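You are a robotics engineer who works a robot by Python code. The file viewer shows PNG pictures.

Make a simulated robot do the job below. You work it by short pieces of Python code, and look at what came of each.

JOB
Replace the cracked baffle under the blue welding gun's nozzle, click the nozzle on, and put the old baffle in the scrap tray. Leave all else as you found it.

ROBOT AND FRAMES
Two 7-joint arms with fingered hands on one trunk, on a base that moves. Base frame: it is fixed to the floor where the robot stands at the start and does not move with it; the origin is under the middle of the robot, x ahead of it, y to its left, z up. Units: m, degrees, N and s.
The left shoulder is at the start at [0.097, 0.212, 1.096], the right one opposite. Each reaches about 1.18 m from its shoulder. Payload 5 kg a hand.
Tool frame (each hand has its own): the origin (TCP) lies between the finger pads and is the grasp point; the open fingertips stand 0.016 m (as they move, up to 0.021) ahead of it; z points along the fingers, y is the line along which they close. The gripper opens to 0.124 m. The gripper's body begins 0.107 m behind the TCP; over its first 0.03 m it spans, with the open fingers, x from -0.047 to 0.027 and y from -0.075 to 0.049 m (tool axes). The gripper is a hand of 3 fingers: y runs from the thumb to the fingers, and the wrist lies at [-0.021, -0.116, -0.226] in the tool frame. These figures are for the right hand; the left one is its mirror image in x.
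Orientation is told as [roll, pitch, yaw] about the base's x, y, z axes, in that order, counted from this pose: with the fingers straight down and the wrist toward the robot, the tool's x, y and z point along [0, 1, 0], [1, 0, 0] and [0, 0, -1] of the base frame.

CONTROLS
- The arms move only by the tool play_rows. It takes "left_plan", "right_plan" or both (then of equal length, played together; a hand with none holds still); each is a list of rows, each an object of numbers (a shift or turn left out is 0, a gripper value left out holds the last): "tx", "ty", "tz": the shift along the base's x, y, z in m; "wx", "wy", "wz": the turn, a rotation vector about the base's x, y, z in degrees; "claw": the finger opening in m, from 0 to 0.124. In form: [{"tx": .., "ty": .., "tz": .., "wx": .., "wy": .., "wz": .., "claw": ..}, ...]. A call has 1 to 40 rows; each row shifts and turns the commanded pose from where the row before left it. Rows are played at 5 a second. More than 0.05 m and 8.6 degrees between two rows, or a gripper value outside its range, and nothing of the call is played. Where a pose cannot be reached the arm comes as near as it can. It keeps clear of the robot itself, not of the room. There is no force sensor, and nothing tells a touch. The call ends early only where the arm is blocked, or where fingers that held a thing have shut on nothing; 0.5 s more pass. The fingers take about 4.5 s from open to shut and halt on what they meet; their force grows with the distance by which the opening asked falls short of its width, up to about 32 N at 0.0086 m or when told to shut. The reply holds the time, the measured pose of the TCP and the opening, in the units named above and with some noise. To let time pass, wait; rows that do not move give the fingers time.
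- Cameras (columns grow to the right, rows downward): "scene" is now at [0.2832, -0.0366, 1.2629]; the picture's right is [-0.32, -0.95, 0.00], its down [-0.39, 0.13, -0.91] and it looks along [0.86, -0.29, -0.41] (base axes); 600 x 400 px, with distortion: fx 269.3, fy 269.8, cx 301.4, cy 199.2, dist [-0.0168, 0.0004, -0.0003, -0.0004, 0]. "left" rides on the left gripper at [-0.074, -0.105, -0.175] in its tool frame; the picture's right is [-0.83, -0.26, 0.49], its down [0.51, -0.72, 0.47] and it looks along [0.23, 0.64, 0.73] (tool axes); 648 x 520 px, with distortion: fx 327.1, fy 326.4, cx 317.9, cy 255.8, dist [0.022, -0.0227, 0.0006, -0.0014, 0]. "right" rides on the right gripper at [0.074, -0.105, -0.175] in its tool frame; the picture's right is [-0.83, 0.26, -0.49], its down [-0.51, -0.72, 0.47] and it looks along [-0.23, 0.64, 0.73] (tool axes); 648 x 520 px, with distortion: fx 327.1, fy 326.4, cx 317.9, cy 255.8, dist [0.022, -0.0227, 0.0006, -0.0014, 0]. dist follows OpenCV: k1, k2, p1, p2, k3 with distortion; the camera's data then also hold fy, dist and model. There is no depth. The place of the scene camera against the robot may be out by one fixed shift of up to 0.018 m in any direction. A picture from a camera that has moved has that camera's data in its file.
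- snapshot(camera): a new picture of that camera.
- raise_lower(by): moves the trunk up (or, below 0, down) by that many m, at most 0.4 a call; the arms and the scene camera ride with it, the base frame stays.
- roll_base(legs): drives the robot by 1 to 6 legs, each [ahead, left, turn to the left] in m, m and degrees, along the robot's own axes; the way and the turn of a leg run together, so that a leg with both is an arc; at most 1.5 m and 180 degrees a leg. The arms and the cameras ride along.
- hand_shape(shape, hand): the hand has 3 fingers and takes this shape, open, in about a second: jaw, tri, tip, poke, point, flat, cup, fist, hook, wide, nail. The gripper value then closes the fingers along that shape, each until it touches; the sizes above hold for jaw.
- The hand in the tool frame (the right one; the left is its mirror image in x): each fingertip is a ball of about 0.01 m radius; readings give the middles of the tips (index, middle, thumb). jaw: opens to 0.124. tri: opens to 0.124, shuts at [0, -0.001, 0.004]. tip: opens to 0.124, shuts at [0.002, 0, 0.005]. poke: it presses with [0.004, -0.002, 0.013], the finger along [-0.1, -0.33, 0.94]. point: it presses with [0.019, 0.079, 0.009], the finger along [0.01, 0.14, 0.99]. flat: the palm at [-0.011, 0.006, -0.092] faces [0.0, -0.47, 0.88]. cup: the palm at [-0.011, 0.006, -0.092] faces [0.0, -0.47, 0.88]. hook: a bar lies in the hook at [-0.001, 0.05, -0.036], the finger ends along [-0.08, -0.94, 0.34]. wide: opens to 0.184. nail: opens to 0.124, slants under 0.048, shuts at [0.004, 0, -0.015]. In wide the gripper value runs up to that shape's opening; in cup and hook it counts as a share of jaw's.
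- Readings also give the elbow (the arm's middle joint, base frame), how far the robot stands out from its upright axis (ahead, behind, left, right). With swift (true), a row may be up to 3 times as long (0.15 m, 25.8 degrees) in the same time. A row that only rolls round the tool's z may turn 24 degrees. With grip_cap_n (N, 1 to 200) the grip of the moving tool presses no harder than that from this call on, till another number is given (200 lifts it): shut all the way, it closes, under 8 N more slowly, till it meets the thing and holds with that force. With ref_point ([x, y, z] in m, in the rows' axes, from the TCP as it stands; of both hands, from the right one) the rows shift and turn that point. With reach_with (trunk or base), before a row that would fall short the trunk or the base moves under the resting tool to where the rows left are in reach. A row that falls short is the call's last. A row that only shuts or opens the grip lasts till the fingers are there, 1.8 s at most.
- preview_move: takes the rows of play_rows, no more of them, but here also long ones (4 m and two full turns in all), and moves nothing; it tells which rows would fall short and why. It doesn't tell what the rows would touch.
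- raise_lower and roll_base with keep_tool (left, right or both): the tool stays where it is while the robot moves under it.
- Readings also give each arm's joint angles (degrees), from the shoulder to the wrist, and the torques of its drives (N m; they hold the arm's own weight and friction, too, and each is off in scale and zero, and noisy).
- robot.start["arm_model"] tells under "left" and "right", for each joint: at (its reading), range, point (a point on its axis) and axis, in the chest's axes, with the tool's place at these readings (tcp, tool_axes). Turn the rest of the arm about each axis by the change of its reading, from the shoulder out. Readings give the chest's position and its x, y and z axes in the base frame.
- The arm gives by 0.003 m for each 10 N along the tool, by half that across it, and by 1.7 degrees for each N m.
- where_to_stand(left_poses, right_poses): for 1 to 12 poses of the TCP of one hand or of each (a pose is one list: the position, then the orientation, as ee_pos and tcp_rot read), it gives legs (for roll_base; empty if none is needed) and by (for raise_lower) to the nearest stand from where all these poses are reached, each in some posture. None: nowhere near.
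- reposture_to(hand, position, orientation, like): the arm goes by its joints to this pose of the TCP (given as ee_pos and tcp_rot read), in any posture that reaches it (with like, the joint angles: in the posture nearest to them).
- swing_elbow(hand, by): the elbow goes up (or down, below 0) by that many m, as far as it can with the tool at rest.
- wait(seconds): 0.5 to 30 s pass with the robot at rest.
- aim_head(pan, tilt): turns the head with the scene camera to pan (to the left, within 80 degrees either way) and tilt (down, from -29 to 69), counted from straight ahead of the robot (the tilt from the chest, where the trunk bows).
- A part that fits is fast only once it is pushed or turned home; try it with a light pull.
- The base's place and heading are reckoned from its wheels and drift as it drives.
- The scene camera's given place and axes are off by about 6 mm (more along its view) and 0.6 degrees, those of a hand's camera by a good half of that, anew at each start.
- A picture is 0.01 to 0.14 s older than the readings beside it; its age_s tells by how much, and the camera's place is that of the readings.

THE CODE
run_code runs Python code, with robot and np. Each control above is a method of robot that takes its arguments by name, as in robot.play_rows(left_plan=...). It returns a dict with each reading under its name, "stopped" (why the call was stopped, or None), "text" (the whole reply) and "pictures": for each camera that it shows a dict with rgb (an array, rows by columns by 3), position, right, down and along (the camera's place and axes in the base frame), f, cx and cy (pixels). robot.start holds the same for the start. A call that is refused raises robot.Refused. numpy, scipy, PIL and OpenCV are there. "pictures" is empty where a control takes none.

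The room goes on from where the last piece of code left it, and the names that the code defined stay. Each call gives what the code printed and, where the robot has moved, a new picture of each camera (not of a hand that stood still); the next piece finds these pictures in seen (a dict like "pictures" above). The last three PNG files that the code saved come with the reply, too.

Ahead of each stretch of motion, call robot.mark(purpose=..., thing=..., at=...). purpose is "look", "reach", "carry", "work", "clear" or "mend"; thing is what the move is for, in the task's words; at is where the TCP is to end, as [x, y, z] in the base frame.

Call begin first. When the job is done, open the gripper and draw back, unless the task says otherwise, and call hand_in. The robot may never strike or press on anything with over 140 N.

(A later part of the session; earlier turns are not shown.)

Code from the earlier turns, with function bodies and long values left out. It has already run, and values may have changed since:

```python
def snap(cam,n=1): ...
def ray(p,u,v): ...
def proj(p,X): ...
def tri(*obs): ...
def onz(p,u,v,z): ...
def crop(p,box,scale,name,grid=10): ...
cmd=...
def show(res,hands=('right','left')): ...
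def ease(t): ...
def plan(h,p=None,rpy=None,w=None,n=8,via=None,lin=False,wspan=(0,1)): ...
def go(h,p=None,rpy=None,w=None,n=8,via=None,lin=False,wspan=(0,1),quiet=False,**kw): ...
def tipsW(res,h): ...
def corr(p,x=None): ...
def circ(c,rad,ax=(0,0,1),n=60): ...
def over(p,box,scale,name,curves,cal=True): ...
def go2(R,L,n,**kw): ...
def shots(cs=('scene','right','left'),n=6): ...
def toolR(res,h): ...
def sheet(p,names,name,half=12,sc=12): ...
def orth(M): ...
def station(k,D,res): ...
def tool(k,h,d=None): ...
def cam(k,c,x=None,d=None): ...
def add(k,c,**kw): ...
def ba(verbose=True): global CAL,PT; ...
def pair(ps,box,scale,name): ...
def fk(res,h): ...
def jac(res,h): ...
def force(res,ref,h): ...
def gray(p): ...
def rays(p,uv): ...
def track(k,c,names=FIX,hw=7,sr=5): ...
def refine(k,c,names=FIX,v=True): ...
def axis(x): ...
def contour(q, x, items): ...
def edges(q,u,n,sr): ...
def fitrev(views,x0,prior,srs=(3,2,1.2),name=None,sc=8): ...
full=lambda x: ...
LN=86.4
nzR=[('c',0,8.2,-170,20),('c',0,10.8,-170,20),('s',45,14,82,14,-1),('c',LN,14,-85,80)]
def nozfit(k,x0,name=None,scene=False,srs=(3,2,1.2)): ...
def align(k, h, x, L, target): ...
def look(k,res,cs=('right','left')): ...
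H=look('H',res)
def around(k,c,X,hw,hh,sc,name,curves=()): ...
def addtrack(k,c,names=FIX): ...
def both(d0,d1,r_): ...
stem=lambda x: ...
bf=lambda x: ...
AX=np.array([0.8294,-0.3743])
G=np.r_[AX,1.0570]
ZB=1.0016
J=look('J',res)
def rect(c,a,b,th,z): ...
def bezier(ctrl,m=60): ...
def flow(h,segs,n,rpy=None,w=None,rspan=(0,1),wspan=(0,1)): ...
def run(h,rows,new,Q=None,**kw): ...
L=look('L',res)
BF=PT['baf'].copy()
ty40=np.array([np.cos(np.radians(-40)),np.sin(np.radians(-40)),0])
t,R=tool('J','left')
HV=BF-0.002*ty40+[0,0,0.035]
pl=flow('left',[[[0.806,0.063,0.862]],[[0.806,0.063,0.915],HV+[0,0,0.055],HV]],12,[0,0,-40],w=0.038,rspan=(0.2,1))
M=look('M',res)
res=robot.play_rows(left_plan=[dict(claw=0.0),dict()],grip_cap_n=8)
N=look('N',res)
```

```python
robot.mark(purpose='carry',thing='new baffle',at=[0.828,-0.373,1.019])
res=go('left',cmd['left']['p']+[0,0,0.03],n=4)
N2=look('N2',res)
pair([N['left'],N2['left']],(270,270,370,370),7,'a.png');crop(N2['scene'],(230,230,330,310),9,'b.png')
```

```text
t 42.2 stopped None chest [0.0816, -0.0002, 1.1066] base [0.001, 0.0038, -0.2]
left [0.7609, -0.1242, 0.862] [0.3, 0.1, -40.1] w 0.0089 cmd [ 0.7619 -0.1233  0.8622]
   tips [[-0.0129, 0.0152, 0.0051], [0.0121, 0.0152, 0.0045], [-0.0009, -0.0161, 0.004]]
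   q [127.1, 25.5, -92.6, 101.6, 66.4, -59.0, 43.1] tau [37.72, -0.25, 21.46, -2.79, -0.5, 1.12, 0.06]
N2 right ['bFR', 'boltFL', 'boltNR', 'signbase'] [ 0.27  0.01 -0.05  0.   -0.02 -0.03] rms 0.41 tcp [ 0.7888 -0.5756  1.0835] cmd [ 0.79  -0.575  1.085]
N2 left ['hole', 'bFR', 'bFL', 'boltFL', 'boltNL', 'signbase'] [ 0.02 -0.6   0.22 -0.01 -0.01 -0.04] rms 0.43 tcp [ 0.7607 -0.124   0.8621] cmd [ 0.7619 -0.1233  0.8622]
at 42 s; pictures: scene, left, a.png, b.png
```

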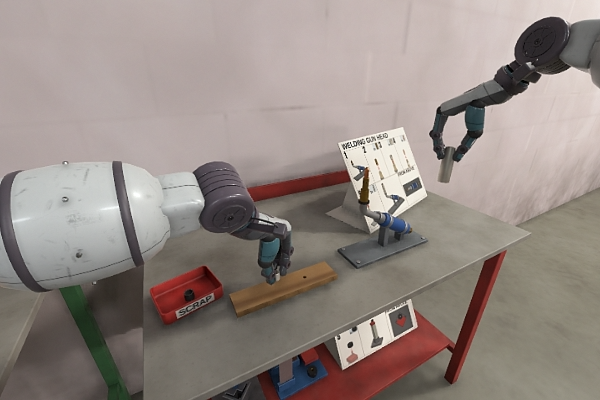

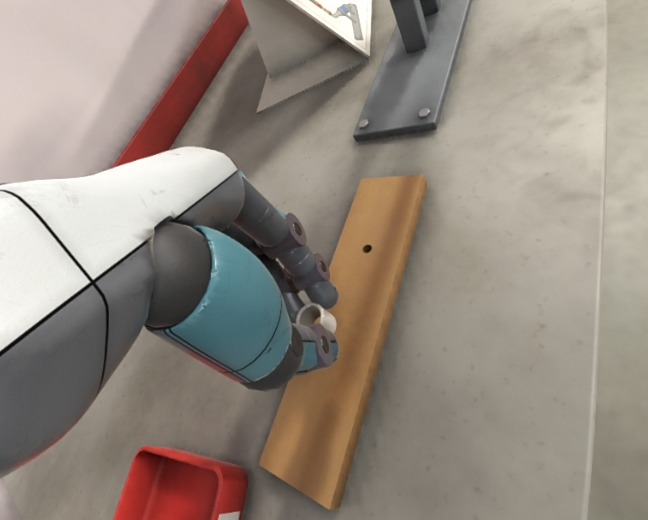

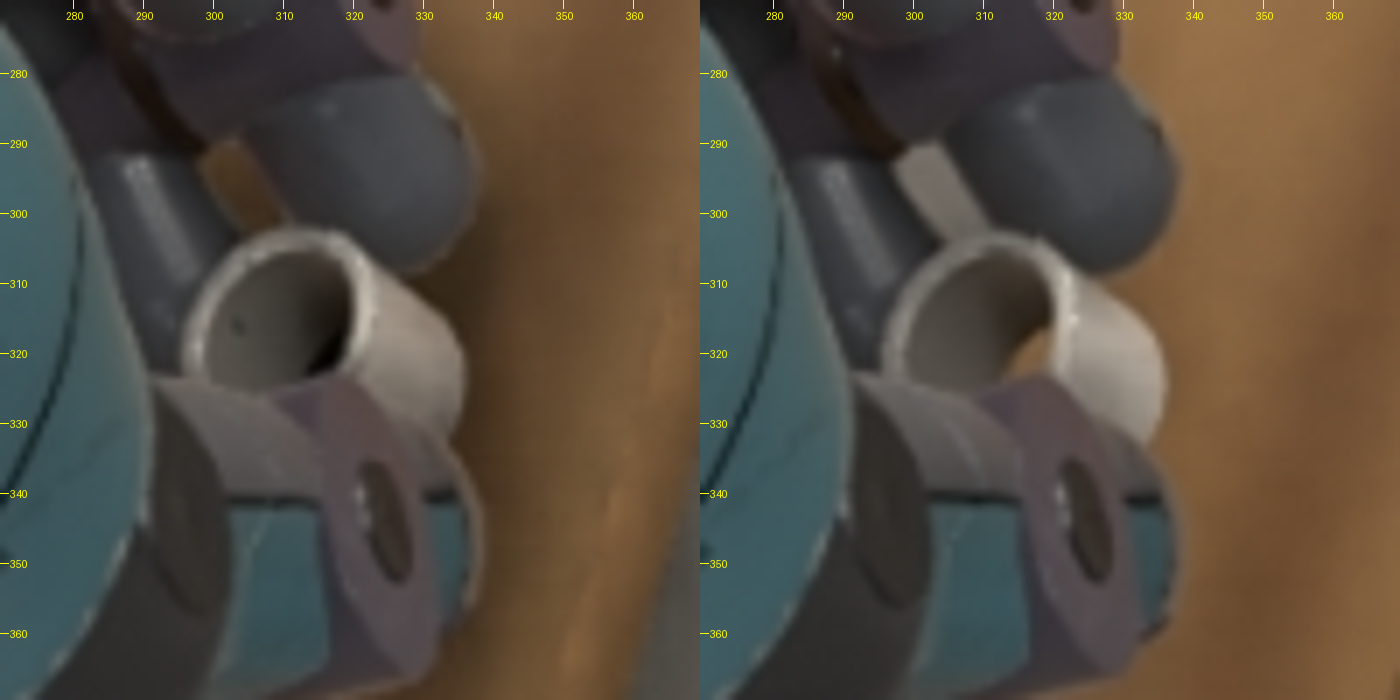

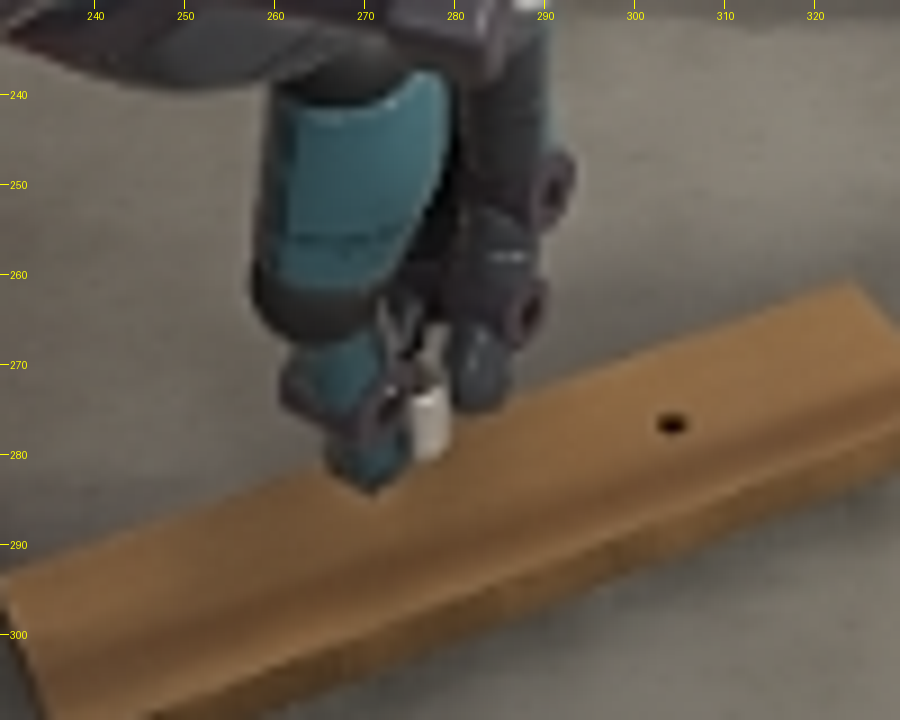

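```python
T=np.array([0.8282,-0.3728,1.083])
pl=flow('left',[[[0.762,-0.124,0.99],[0.78,-0.19,1.125],[0.812,-0.315,1.122]],[[0.822,-0.352,1.121],T+[0,0,0.025],T]],18)
res=run('left',*pl)
P=look('P',res)
around('P','right',G-[0,0,.005],60,70,8,'a.png');around('P','left',G-[0,0,.015],60,60,8,'b.png')
```

```text
t 46.1 stopped None chest [0.0817, -0.0001, 1.1063] base [0.001, 0.0038, -0.2]
left [0.8269, -0.3727, 1.0835] [0.3, 0.2, -40.1] w 0.0096 cmd [ 0.8282 -0.3728  1.083 ]
   tips [[-0.0129, 0.0152, 0.0051], [0.0121, 0.0152, 0.0045], [0.0013, -0.0171, 0.0036]]
   q [140.4, -9.3, -83.9, 55.4, 83.2, -68.3, 27.9] tau [40.87, 6.96, 16.28, -5.09, -0.45, 1.33, 0.01]
P right ['bFR', 'boltFL', 'boltNR', 'signbase'] [ 0.23 -0.02  0.01  0.01 -0.02 -0.04] rms 0.39 tcp [ 0.7888 -0.5756  1.0836] cmd [ 0.79  -0.575  1.085]
P left ['bFR', 'bNR', 'boltFL', 'boltNL', 'boltNR'] [ 0.23 -0.57  0.27 -0.03 -0.01 -0.02] rms 0.35 tcp [ 0.8274 -0.3726  1.083 ] cmd [ 0.8282 -0.3728  1.083 ]
at 46 s; pictures: scene, left, a.png, b.png
```

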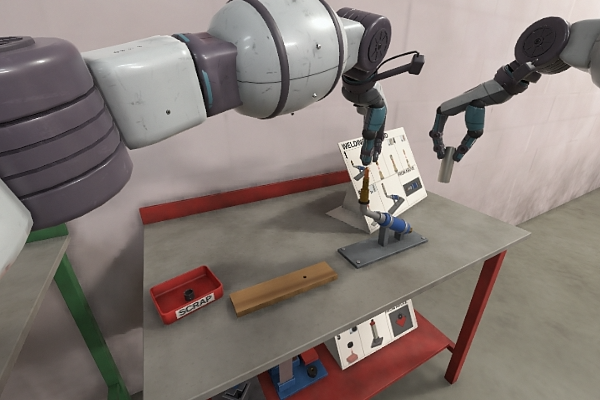

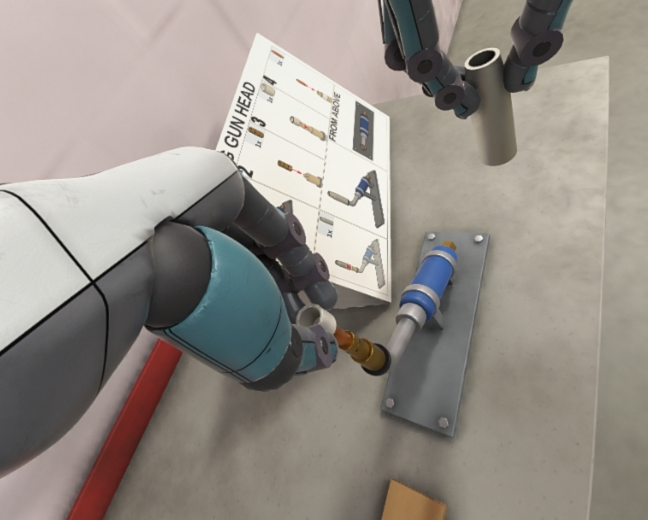

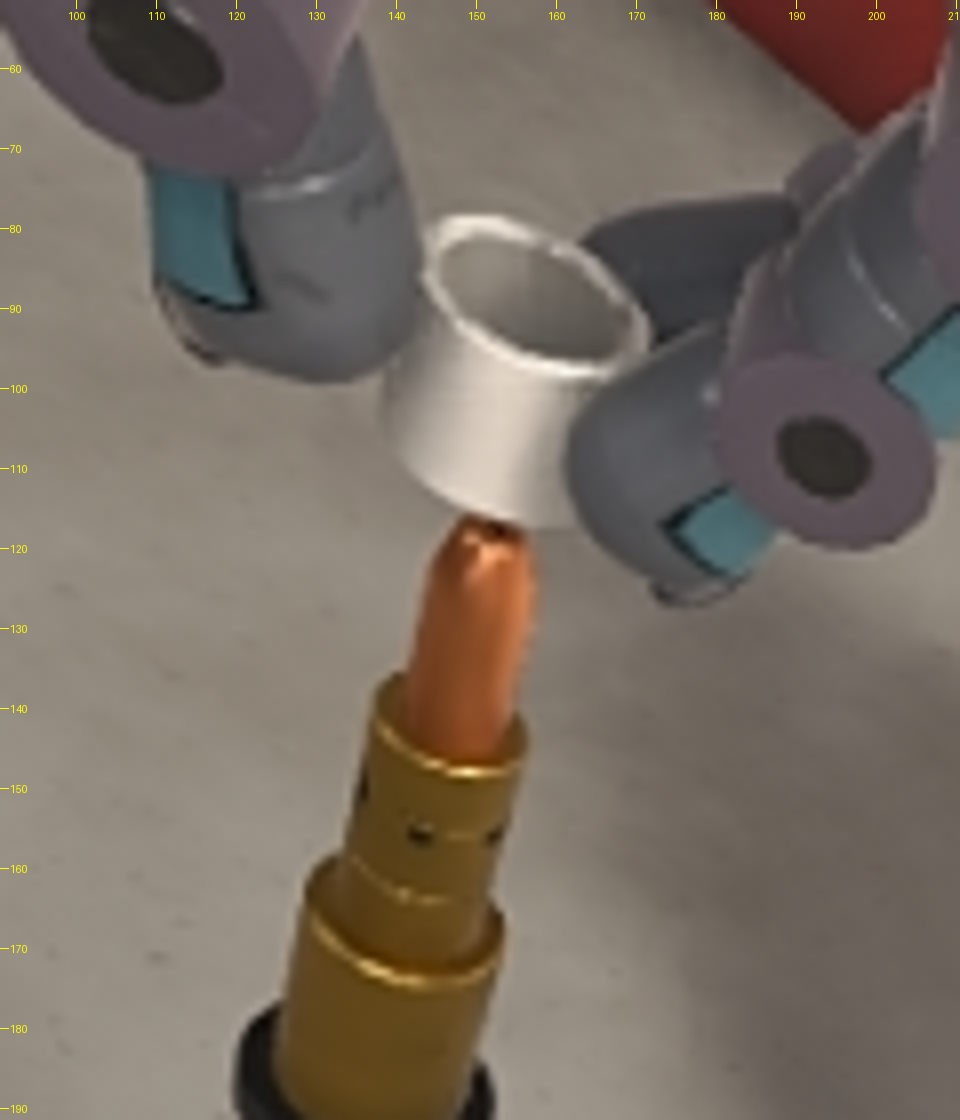

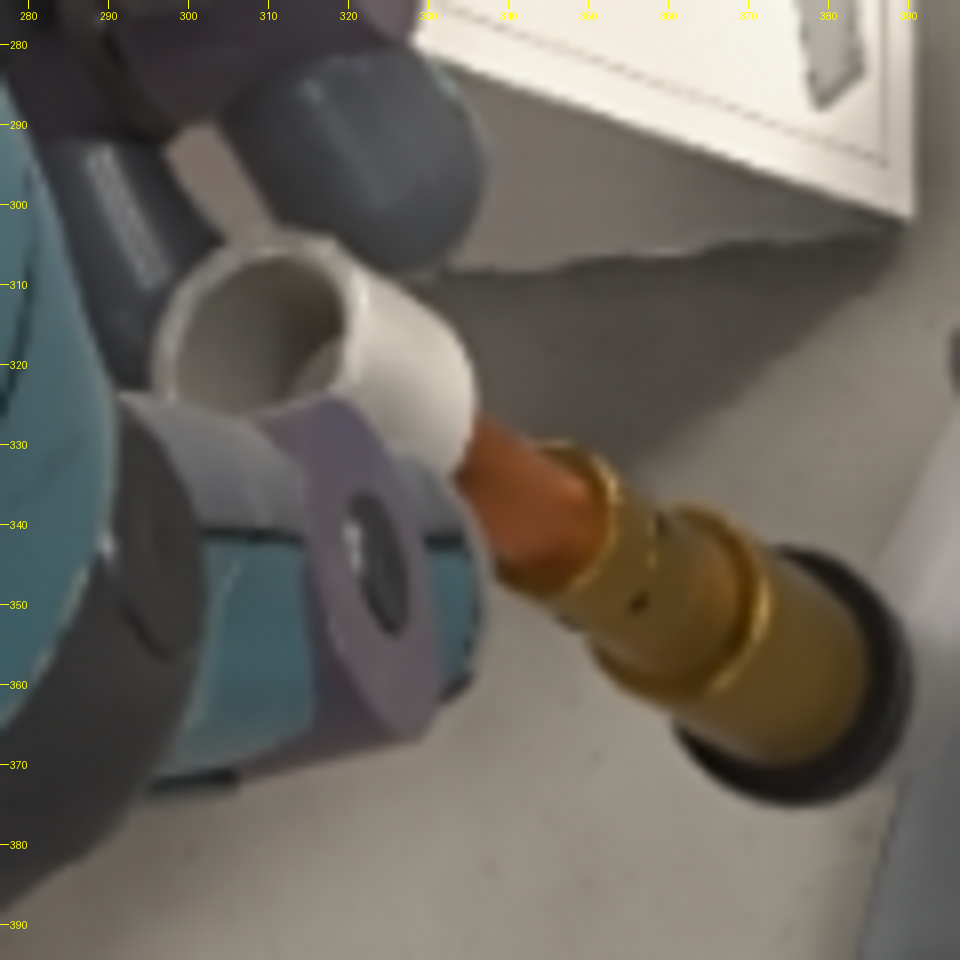

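```python
low=both(61,72,10.32)+[('c',86.6,10.32,-60,60),('c',92.2,13.68,-80,80)]
def stemfit(k,up_r,up_l,name=None,lowl=None):
    return fitrev([(cam(k,'right'),low+up_r),(cam(k,'left'),(low if lowl is None else lowl)+up_l)],[*AX*1e3,1057.46,0.1,0.03],[2,2,2,.05,.05],srs=(1.5,1),name=name)
sP=stemfit('P',both(8,19,4.9)+both(30,46,7.44),both(31,44,7.44),'a.png')
bR=lambda x:[('c',0,x[5],70,290),('c',0,x[6],-180,180),('c',x[7],x[5],-85,15),('s',6,x[5],15,x[5],-1)]
bL=lambda x:[('c',0,x[5],80,220),('c',0,x[6],-20,220),('c',x[7],x[5],-15,85),('s',2,x[5],15,x[5],1)]
xP=fitrev([(cam('P','right'),bR),(cam('P','left'),bL)],[829.3,-374,1083.5,0,0,10.3,8,17],[3,3,3,5,5,.3,.5,.7],srs=(2,1.5,1),name='b.png')
print('bottom - axis',xP[:3]-axis(xP)*xP[7]-sP[:3])
```

```text
fit [ 829.15 -374.37 1057.65    0.08    0.05] sd [0.12 0.1  0.23 0.05 0.05] med 0.31
fit [ 828.45 -373.31 1083.88    0.39   -0.2    10.33    7.96   17.31] sd [0.13 0.1  0.14 0.61 0.5  0.08 0.08 0.21] med 0.34
bottom - axis [-0.8165  1.1257  8.9185]
at 46 s; pictures: a.png, b.png
```

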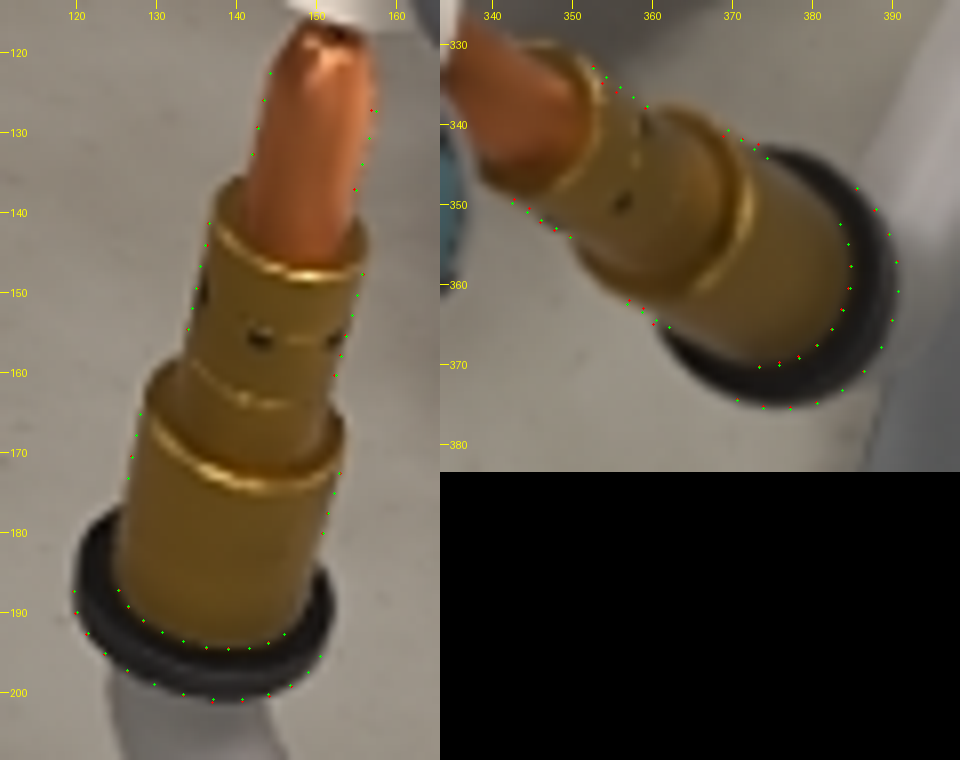

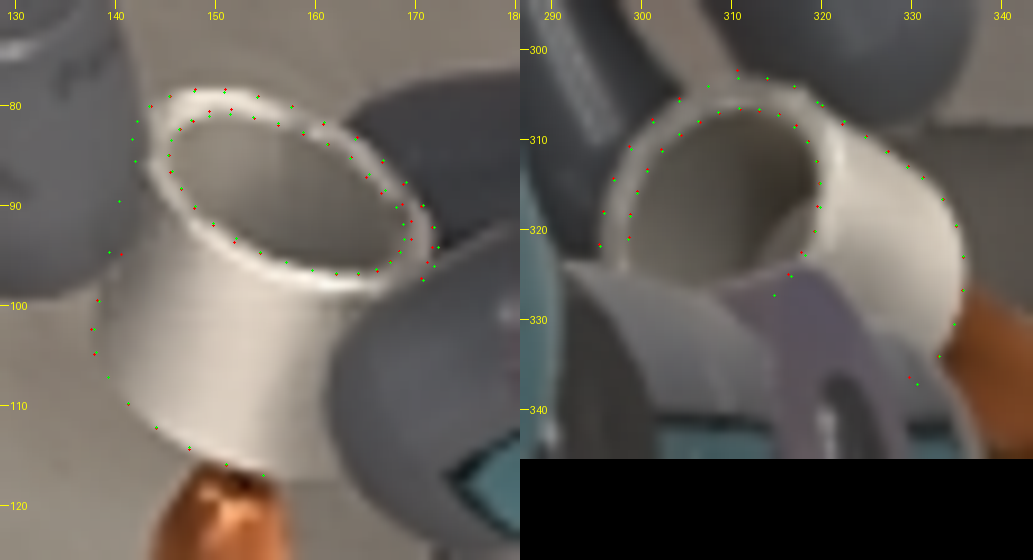

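```python
p0=cmd['left']['p'].copy()
res=go('left',p0+[0.0008,-0.0010,-0.031],n=6,via=[p0+[0.0008,-0.001,-0.01]])
Q_=look('Q',res)
sQ=stemfit('Q',both(34,46,7.44),[],'a.png',lowl=[('s',61,10.32,72,10.32,1),('s',66,10.32,74,10.32,-1),('s',36,7.44,46,7.44,1),('c',86.6,10.32,-60,60),('c',92.2,13.68,-80,80)])
xQ=fitrev([(cam('Q','right'),bR),(cam('Q','left'),bL)],[829.2,-374.3,1052.5,0.3,-0.2,10.33,7.96,17.3],[3,3,3,1,1,.1,.1,.2],srs=(2,1.5,1),name='b.png')
print('bottom - axis',xQ[:3]-axis(xQ)*xQ[7]-sQ[:3])
around('Q','right',G-[0,0,.025],60,70,8,'c.png')
```

```text
t 47.7 stopped None chest [0.0812, -0.0005, 1.1074] base [0.001, 0.0038, -0.2]
left [0.8283, -0.3735, 1.0506] [0.3, 0.2, -40.1] w 0.0096 cmd [ 0.829  -0.3738  1.052 ]
   tips [[-0.0123, 0.0149, 0.0053], [0.0121, 0.0152, 0.0045], [0.0002, -0.0165, 0.0042]]
   q [138.6, -8.6, -85.6, 57.3, 82.0, -66.3, 29.4] tau [40.88, 5.36, 17.6, -4.36, -0.3, 1.18, 0.08]
Q right ['bFR', 'boltFL', 'boltNR', 'signbase'] [ 0.24  0.01  0.03  0.01 -0.02 -0.04] rms 0.42 tcp [ 0.7888 -0.5756  1.0835] cmd [ 0.79  -0.575  1.085]
Q left ['bFR', 'boltFL', 'boltNL', 'boltNR'] [-0.09 -0.87  0.19 -0.04  0.   -0.02] rms 0.47 tcp [ 0.8287 -0.3735  1.0514] cmd [ 0.829  -0.3738  1.052 ]
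fit [ 829.32 -374.3  1057.44    0.09    0.04] sd [0.13 0.11 0.24 0.05 0.05] med 0.33
fit [ 829.63 -374.84 1052.27    0.89   -0.97   10.35    7.94   17.35] sd [0.13 0.1  0.15 0.57 0.48 0.07 0.06 0.16] med 0.36
bottom - axis [  0.0452  -0.244  -22.5068]
at 48 s; pictures: scene, left, a.png, b.png, c.png
```

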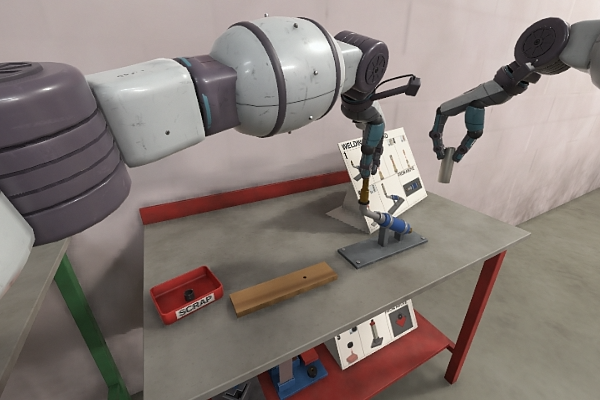

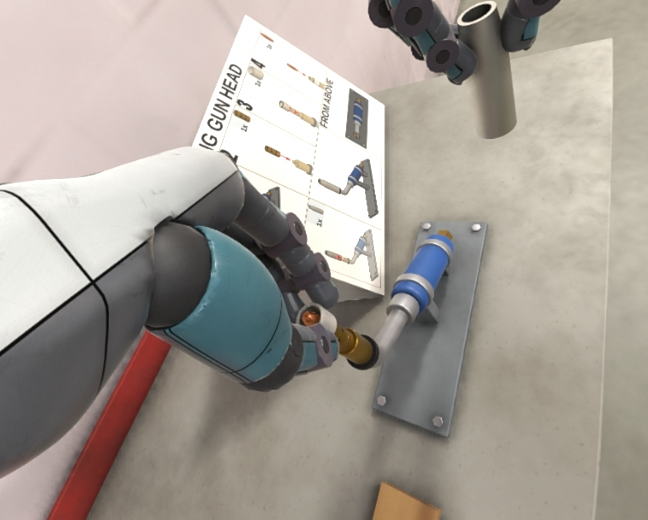

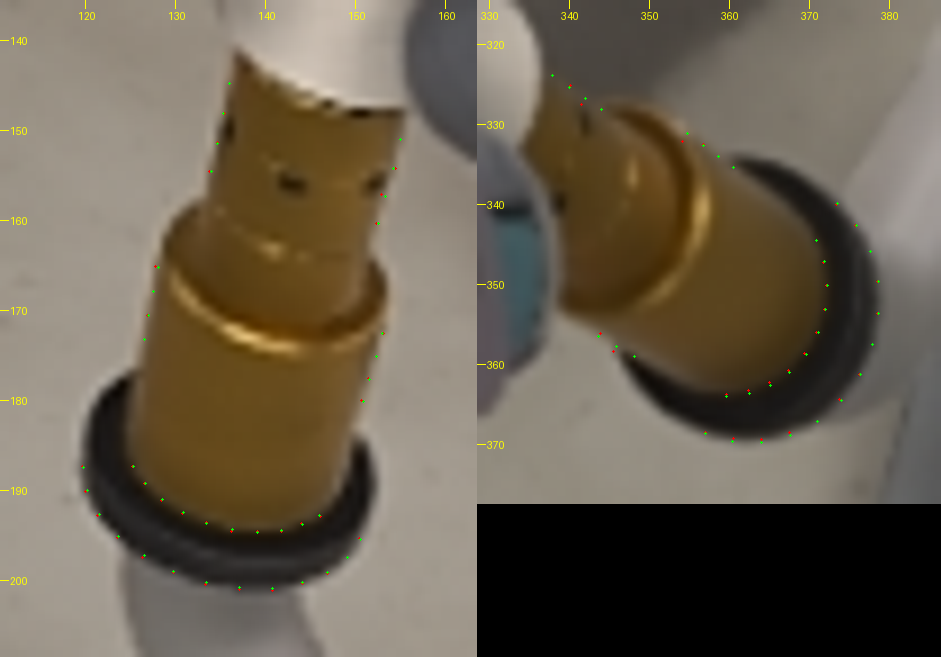

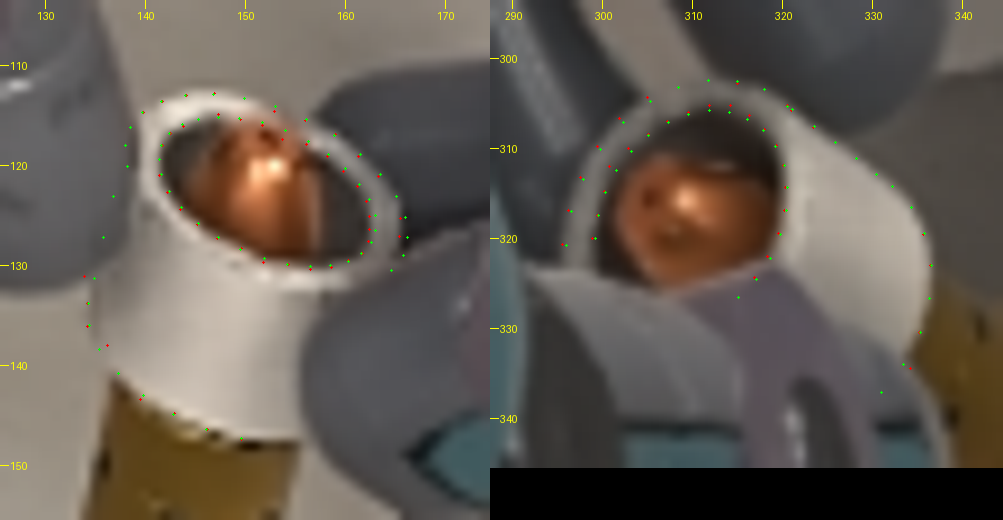

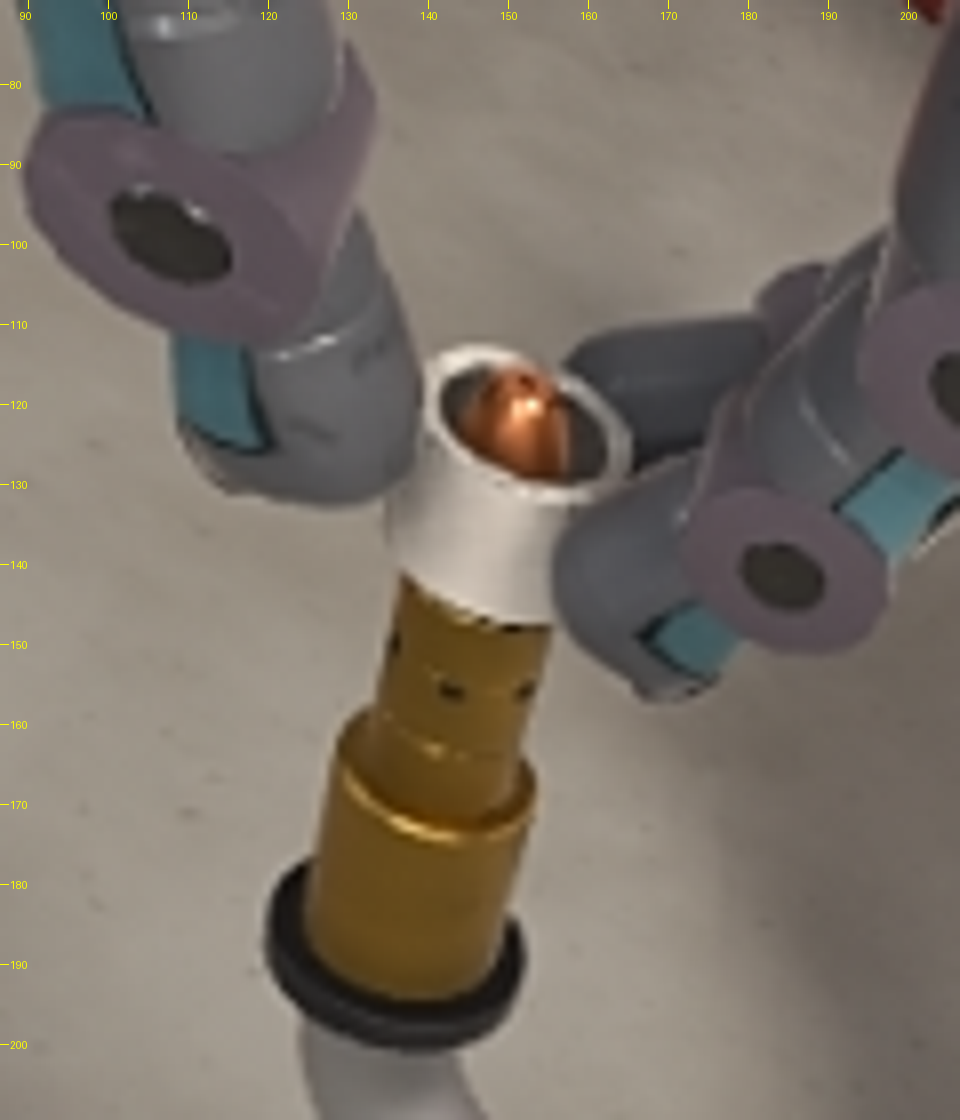

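```python
resQ=res
res=go('left',cmd['left']['p']+[0,0.0002,-0.012],n=5)
R_=look('R',res);print(force(res,resQ,'left'))
bR2=lambda x:[('c',0,x[5],70,120),('c',0,x[5],240,290),('c',0,x[6],-100,100),('c',x[7],x[5],-85,15),('s',6,x[5],15,x[5],-1)]
bL2=lambda x:[('c',0,x[5],80,130),('c',0,x[6],-20,110),('c',x[7],x[5],-15,85),('s',2,x[5],15,x[5],1)]
xR=fitrev([(cam('R','right'),bR2),(cam('R','left'),bL2)],[829.4,-374.4,1040.3,0.3,-0.2,10.33,7.96,17.3],[3,3,3,1,1,.1,.1,.2],srs=(2,1.5,1),name='b.png')
pair([Q_['left'],R_['left']],(270,270,380,380),6,'a.png');around('R','right',G-[0,0,.035],60,70,8,'c.png')
```

```text
t 49.0 stopped None chest [0.081, -0.0003, 1.1074] base [0.001, 0.0038, -0.2]
left [0.8288, -0.3738, 1.0389] [0.3, 0.1, -40.1] w 0.0096 cmd [ 0.829  -0.3736  1.04  ]
   tips [[-0.0123, 0.0149, 0.0053], [0.0121, 0.0152, 0.0045], [0.0003, -0.0172, 0.0042]]
   q [137.7, -8.5, -85.9, 57.9, 81.1, -65.7, 29.9] tau [39.84, 4.39, 17.14, -4.24, -0.29, 1.58, 0.04]
R right ['bFR', 'boltFL', 'boltNR', 'signbase'] [ 0.23  0.    0.04  0.01 -0.02 -0.04] rms 0.38 tcp [ 0.7887 -0.5754  1.0837] cmd [ 0.79  -0.575  1.085]
R left ['bFR', 'boltFL', 'boltNL', 'boltNR'] [-0.02 -1.26  0.33 -0.06 -0.   -0.01] rms 0.35 tcp [ 0.829  -0.3742  1.0391] cmd [ 0.829  -0.3736  1.04  ]
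(array([ 1.1386, -2.0192, -1.5497]), array([ 0.0293, -0.0113, -0.0198,  0.044 ,  0.0114,  0.0546, -0.0926]))
fit [ 829.6  -375.31 1040.34    0.68   -0.99   10.28    7.96   17.29] sd [0.15 0.11 0.2  0.61 0.53 0.08 0.08 0.17] med 0.27
at 49 s; pictures: scene, left, b.png, a.png, c.png
```

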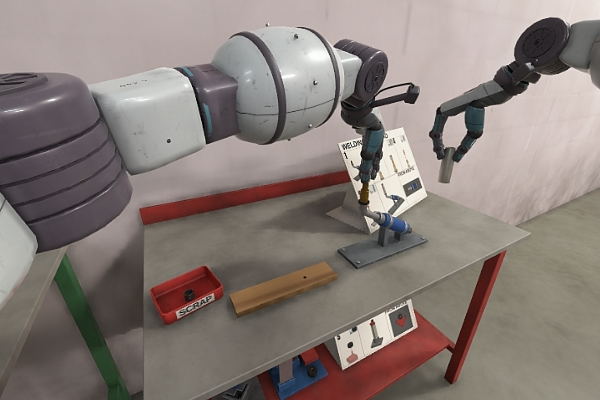

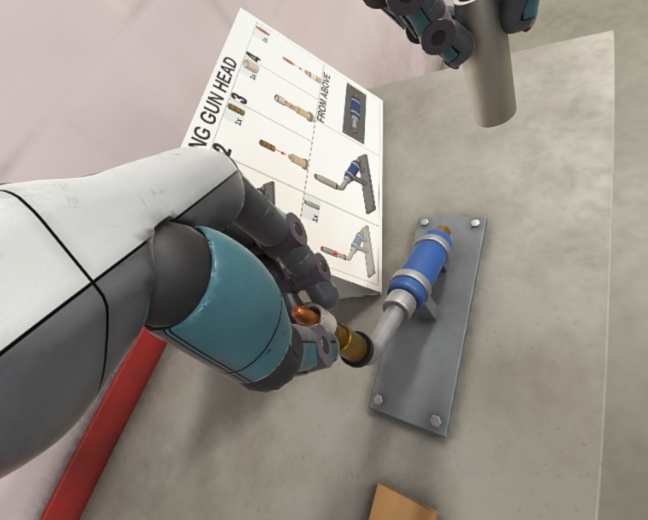

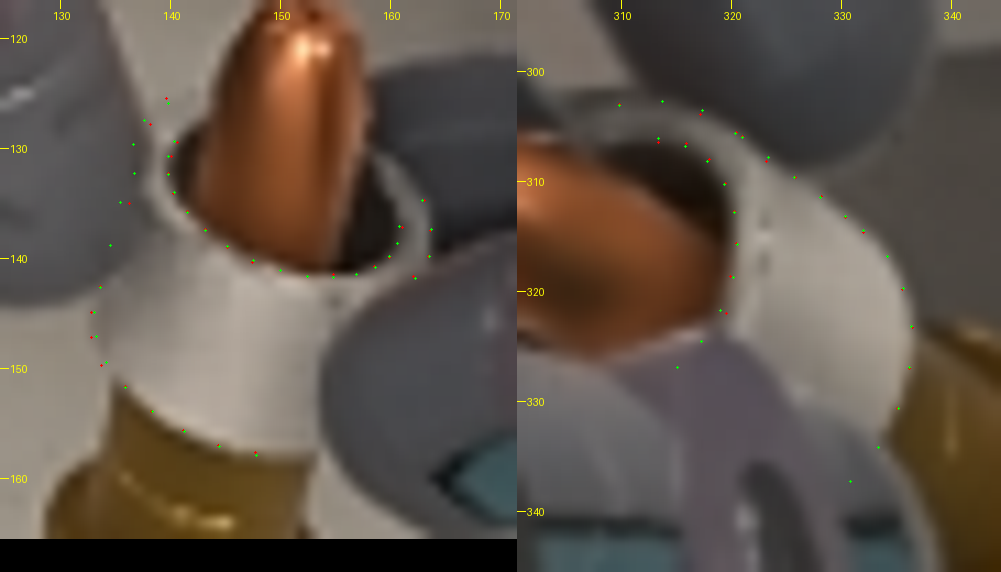

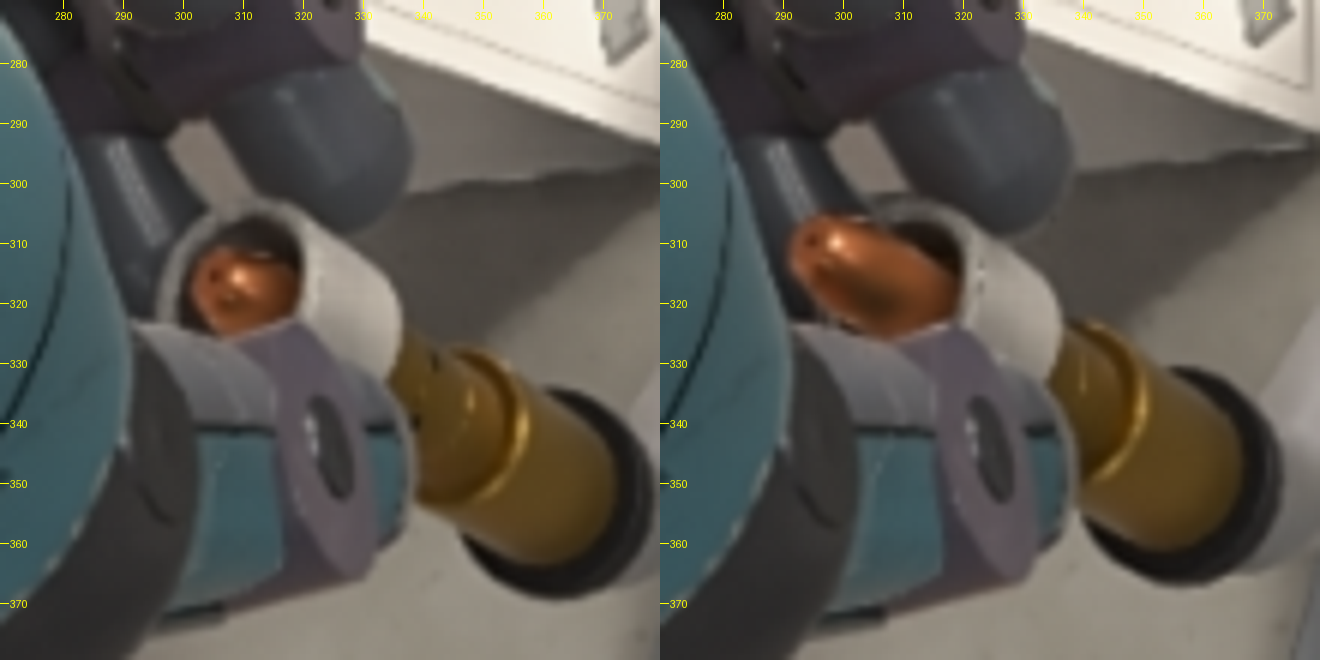

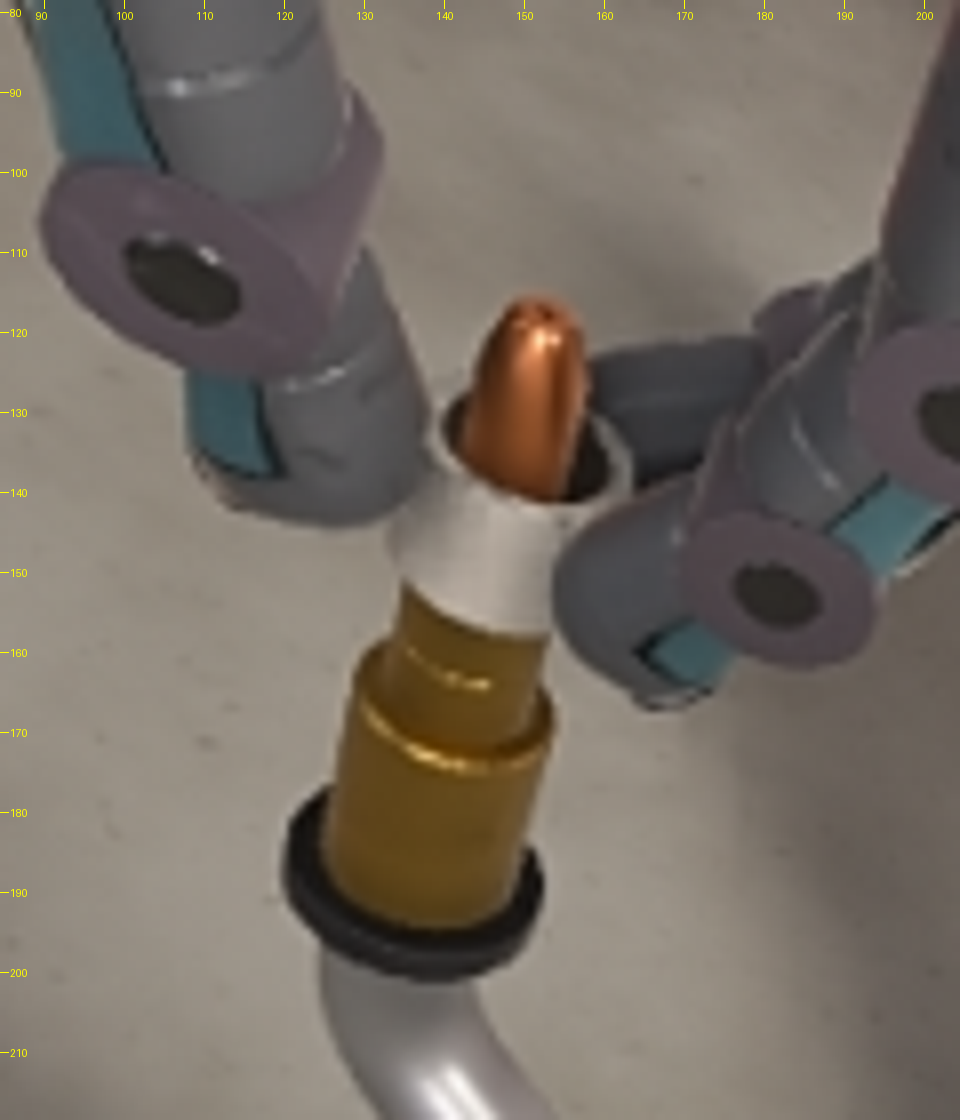

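```python
res=go('left',cmd['left']['p']+[-0.0002,0.0007,-0.0228],n=6,via=[cmd['left']['p']+[-0.0002,0.0007,-0.008]])
T_=look('T',res);print(force(res,resQ,'left'))
xT=fitrev([(cam('T','right'),bR2),(cam('T','left'),bL2)],[829.4,-374.4,1018.8,0.3,-0.2,10.33,7.96,17.3],[3,3,3,1,1,.1,.1,.2],srs=(2,1.5,1),name='b.png')
pair([J['left'],T_['left']],(270,270,380,380),6,'a.png');pair([J['right'],T_['right']],(105,105,185,210),9,'c.png')
```

```text
t 50.6 stopped None chest [0.0799, -0.0006, 1.1061] base [0.001, 0.0038, -0.2]
left [0.8283, -0.3727, 1.0175] [0.3, 0.1, -40.1] w 0.0096 cmd [ 0.8288 -0.3729  1.0172]
   tips [[-0.0123, 0.0149, 0.0053], [0.0121, 0.0152, 0.0045], [0.0003, -0.0172, 0.0042]]
   q [136.9, -7.9, -87.4, 59.3, 80.7, -64.2, 31.1] tau [39.66, 4.34, 17.39, -5.22, -0.23, 1.08, 0.02]
T right ['bFR', 'boltFL', 'boltNR', 'signbase'] [ 0.37  0.01  0.    0.   -0.02 -0.04] rms 0.36 tcp [ 0.7886 -0.5755  1.0838] cmd [ 0.79  -0.575  1.085]
T left ['bFR', 'boltFL', 'boltNL', 'boltNR'] [ 0.38 -1.14  0.37 -0.05 -0.02 -0.01] rms 0.41 tcp [ 0.8287 -0.3732  1.0176] cmd [ 0.8288 -0.3729  1.0172]
(array([ 0.8764, -0.9233, -1.4009]), array([-0.2627, -0.7147,  0.3525, -0.7783,  0.1259, -0.2044, -0.07  ]))
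fit [ 829.1  -374.78 1020.09    0.41   -0.84    9.77    8.03   19.67] sd [0.17 0.13 0.28 0.78 0.63 0.13 0.09 0.49] med 0.6
at 51 s; pictures: scene, left, b.png, a.png, c.png
```

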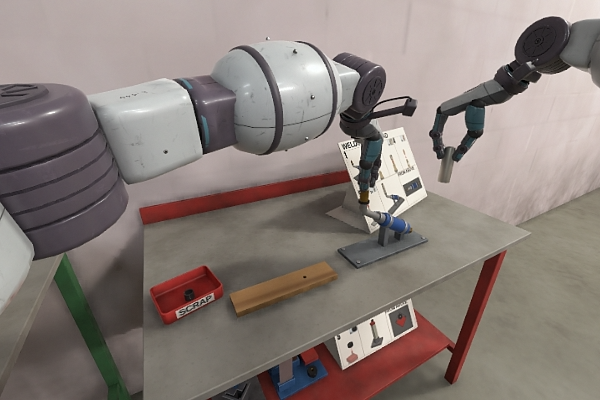

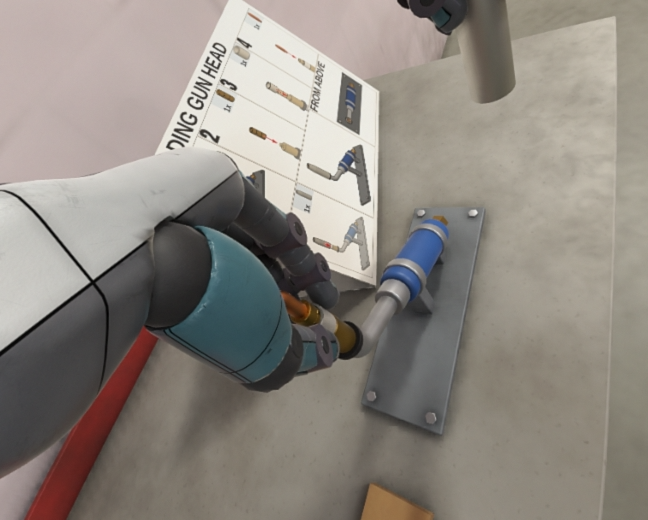

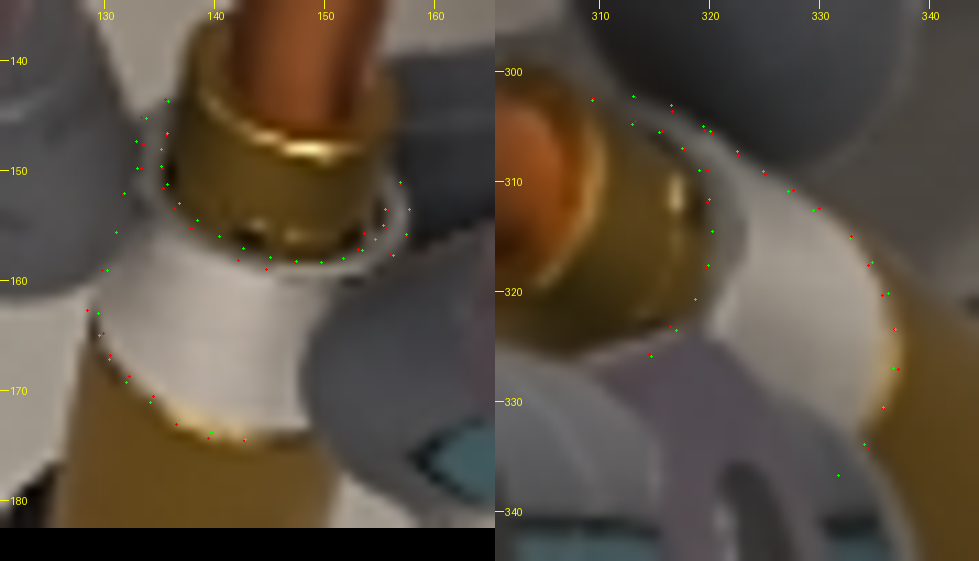

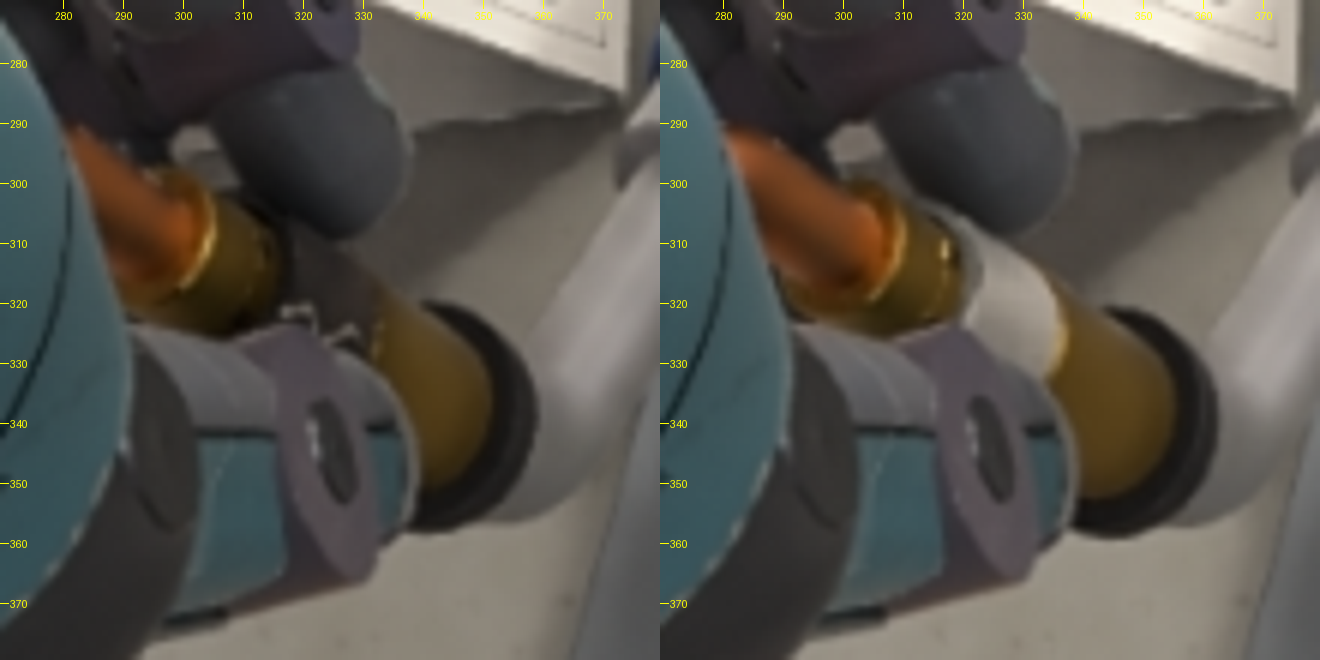

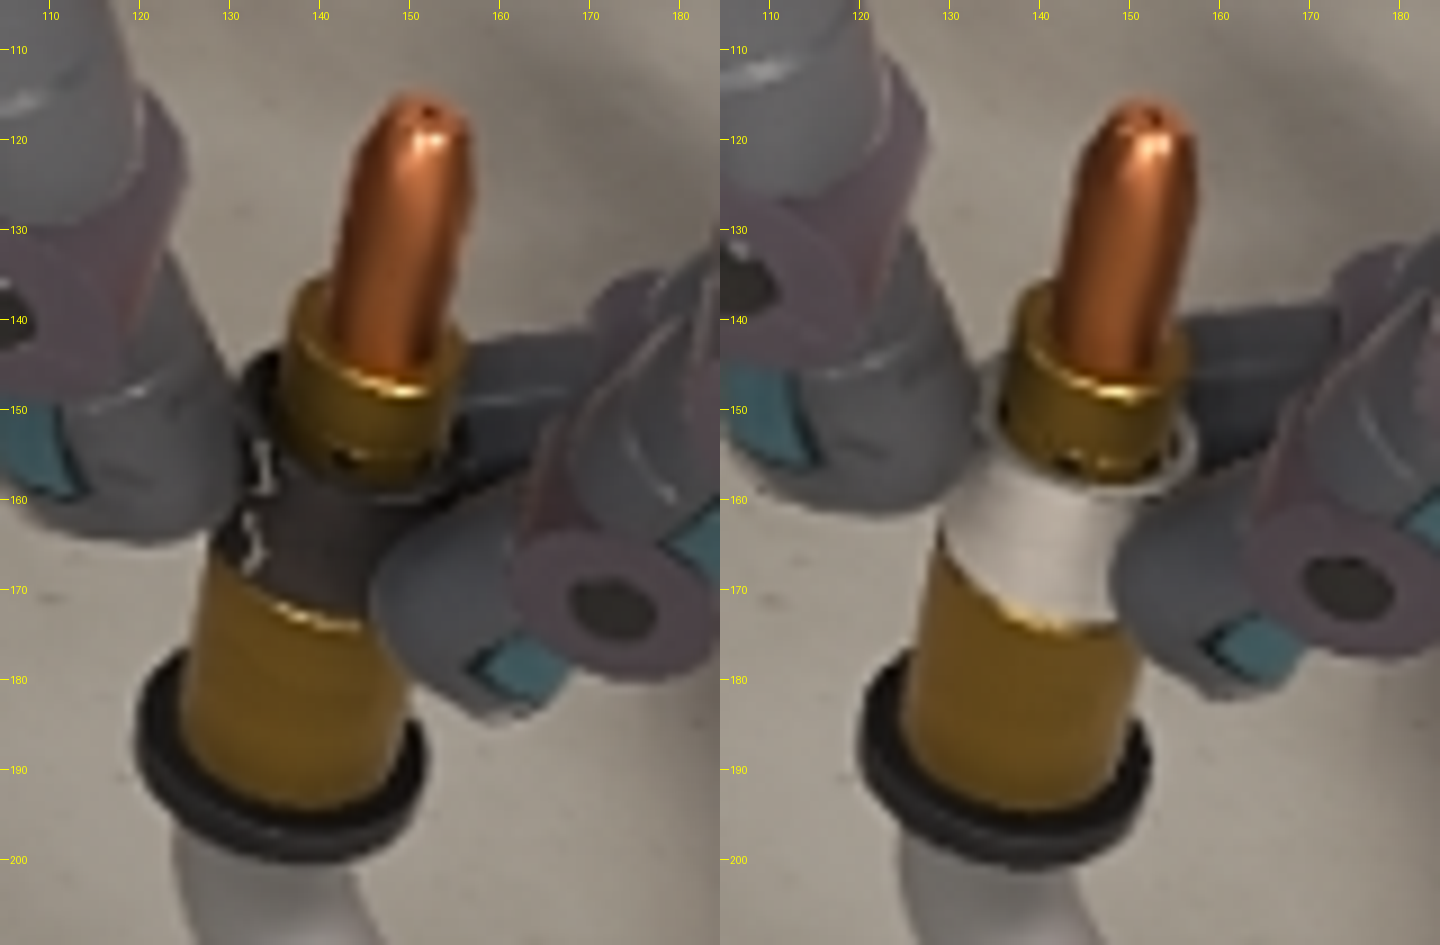

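```python
t,R=tool('P','right');top0=(t+R@[0,0.002,-0.016])*1e3
print(proj(cam('P','left'),top0*1e-3),tri((cam('P','left'),482.5,59),(cam('P','right'),332.3,309.7)))
nzL2=[('c',0,8.2,-180,180),('c',0,10.8,80,280),('s',50,14,82,14,1),('s',50,14,82,14,-1),('c',LN,14,-80,80)]
top0=tri((cam('P','left'),482.5,59),(cam('P','right'),332.3,309.7))[0]*1e3
xPn=fitrev([(cam('P','left'),nzL2),(cam('P','right'),nzR)],[*top0,1,-2],[5,5,5,5,5],srs=(4,3,2,1.2),name='a.png')
bot=xPn[:3]-axis(xPn)*LN;print(R.T@(xPn[:3]-t*1e3),R.T@(bot-t*1e3))
print(align('P','right',xPn,LN,np.r_[AX,1.068]))
```

```text
[[480.2319  60.9237]] (array([ 0.7887, -0.5756,  1.1003]), [0.0002, 0.0002])
fit [ 789.83 -577.46 1099.5     2.91   -3.46] sd [0.09 0.11 0.09 0.09 0.1 ] med 0.5
[ -2.6947   1.1165 -15.7886] [ 6.7251 -5.5377 69.8382]
(array([ 0.8292, -0.3734,  1.1384]), array([ 0.8304, -0.3728,  1.1398]), array([-6.4539, -4.3418, 20.3197]))
at 51 s; pictures: a.png
```

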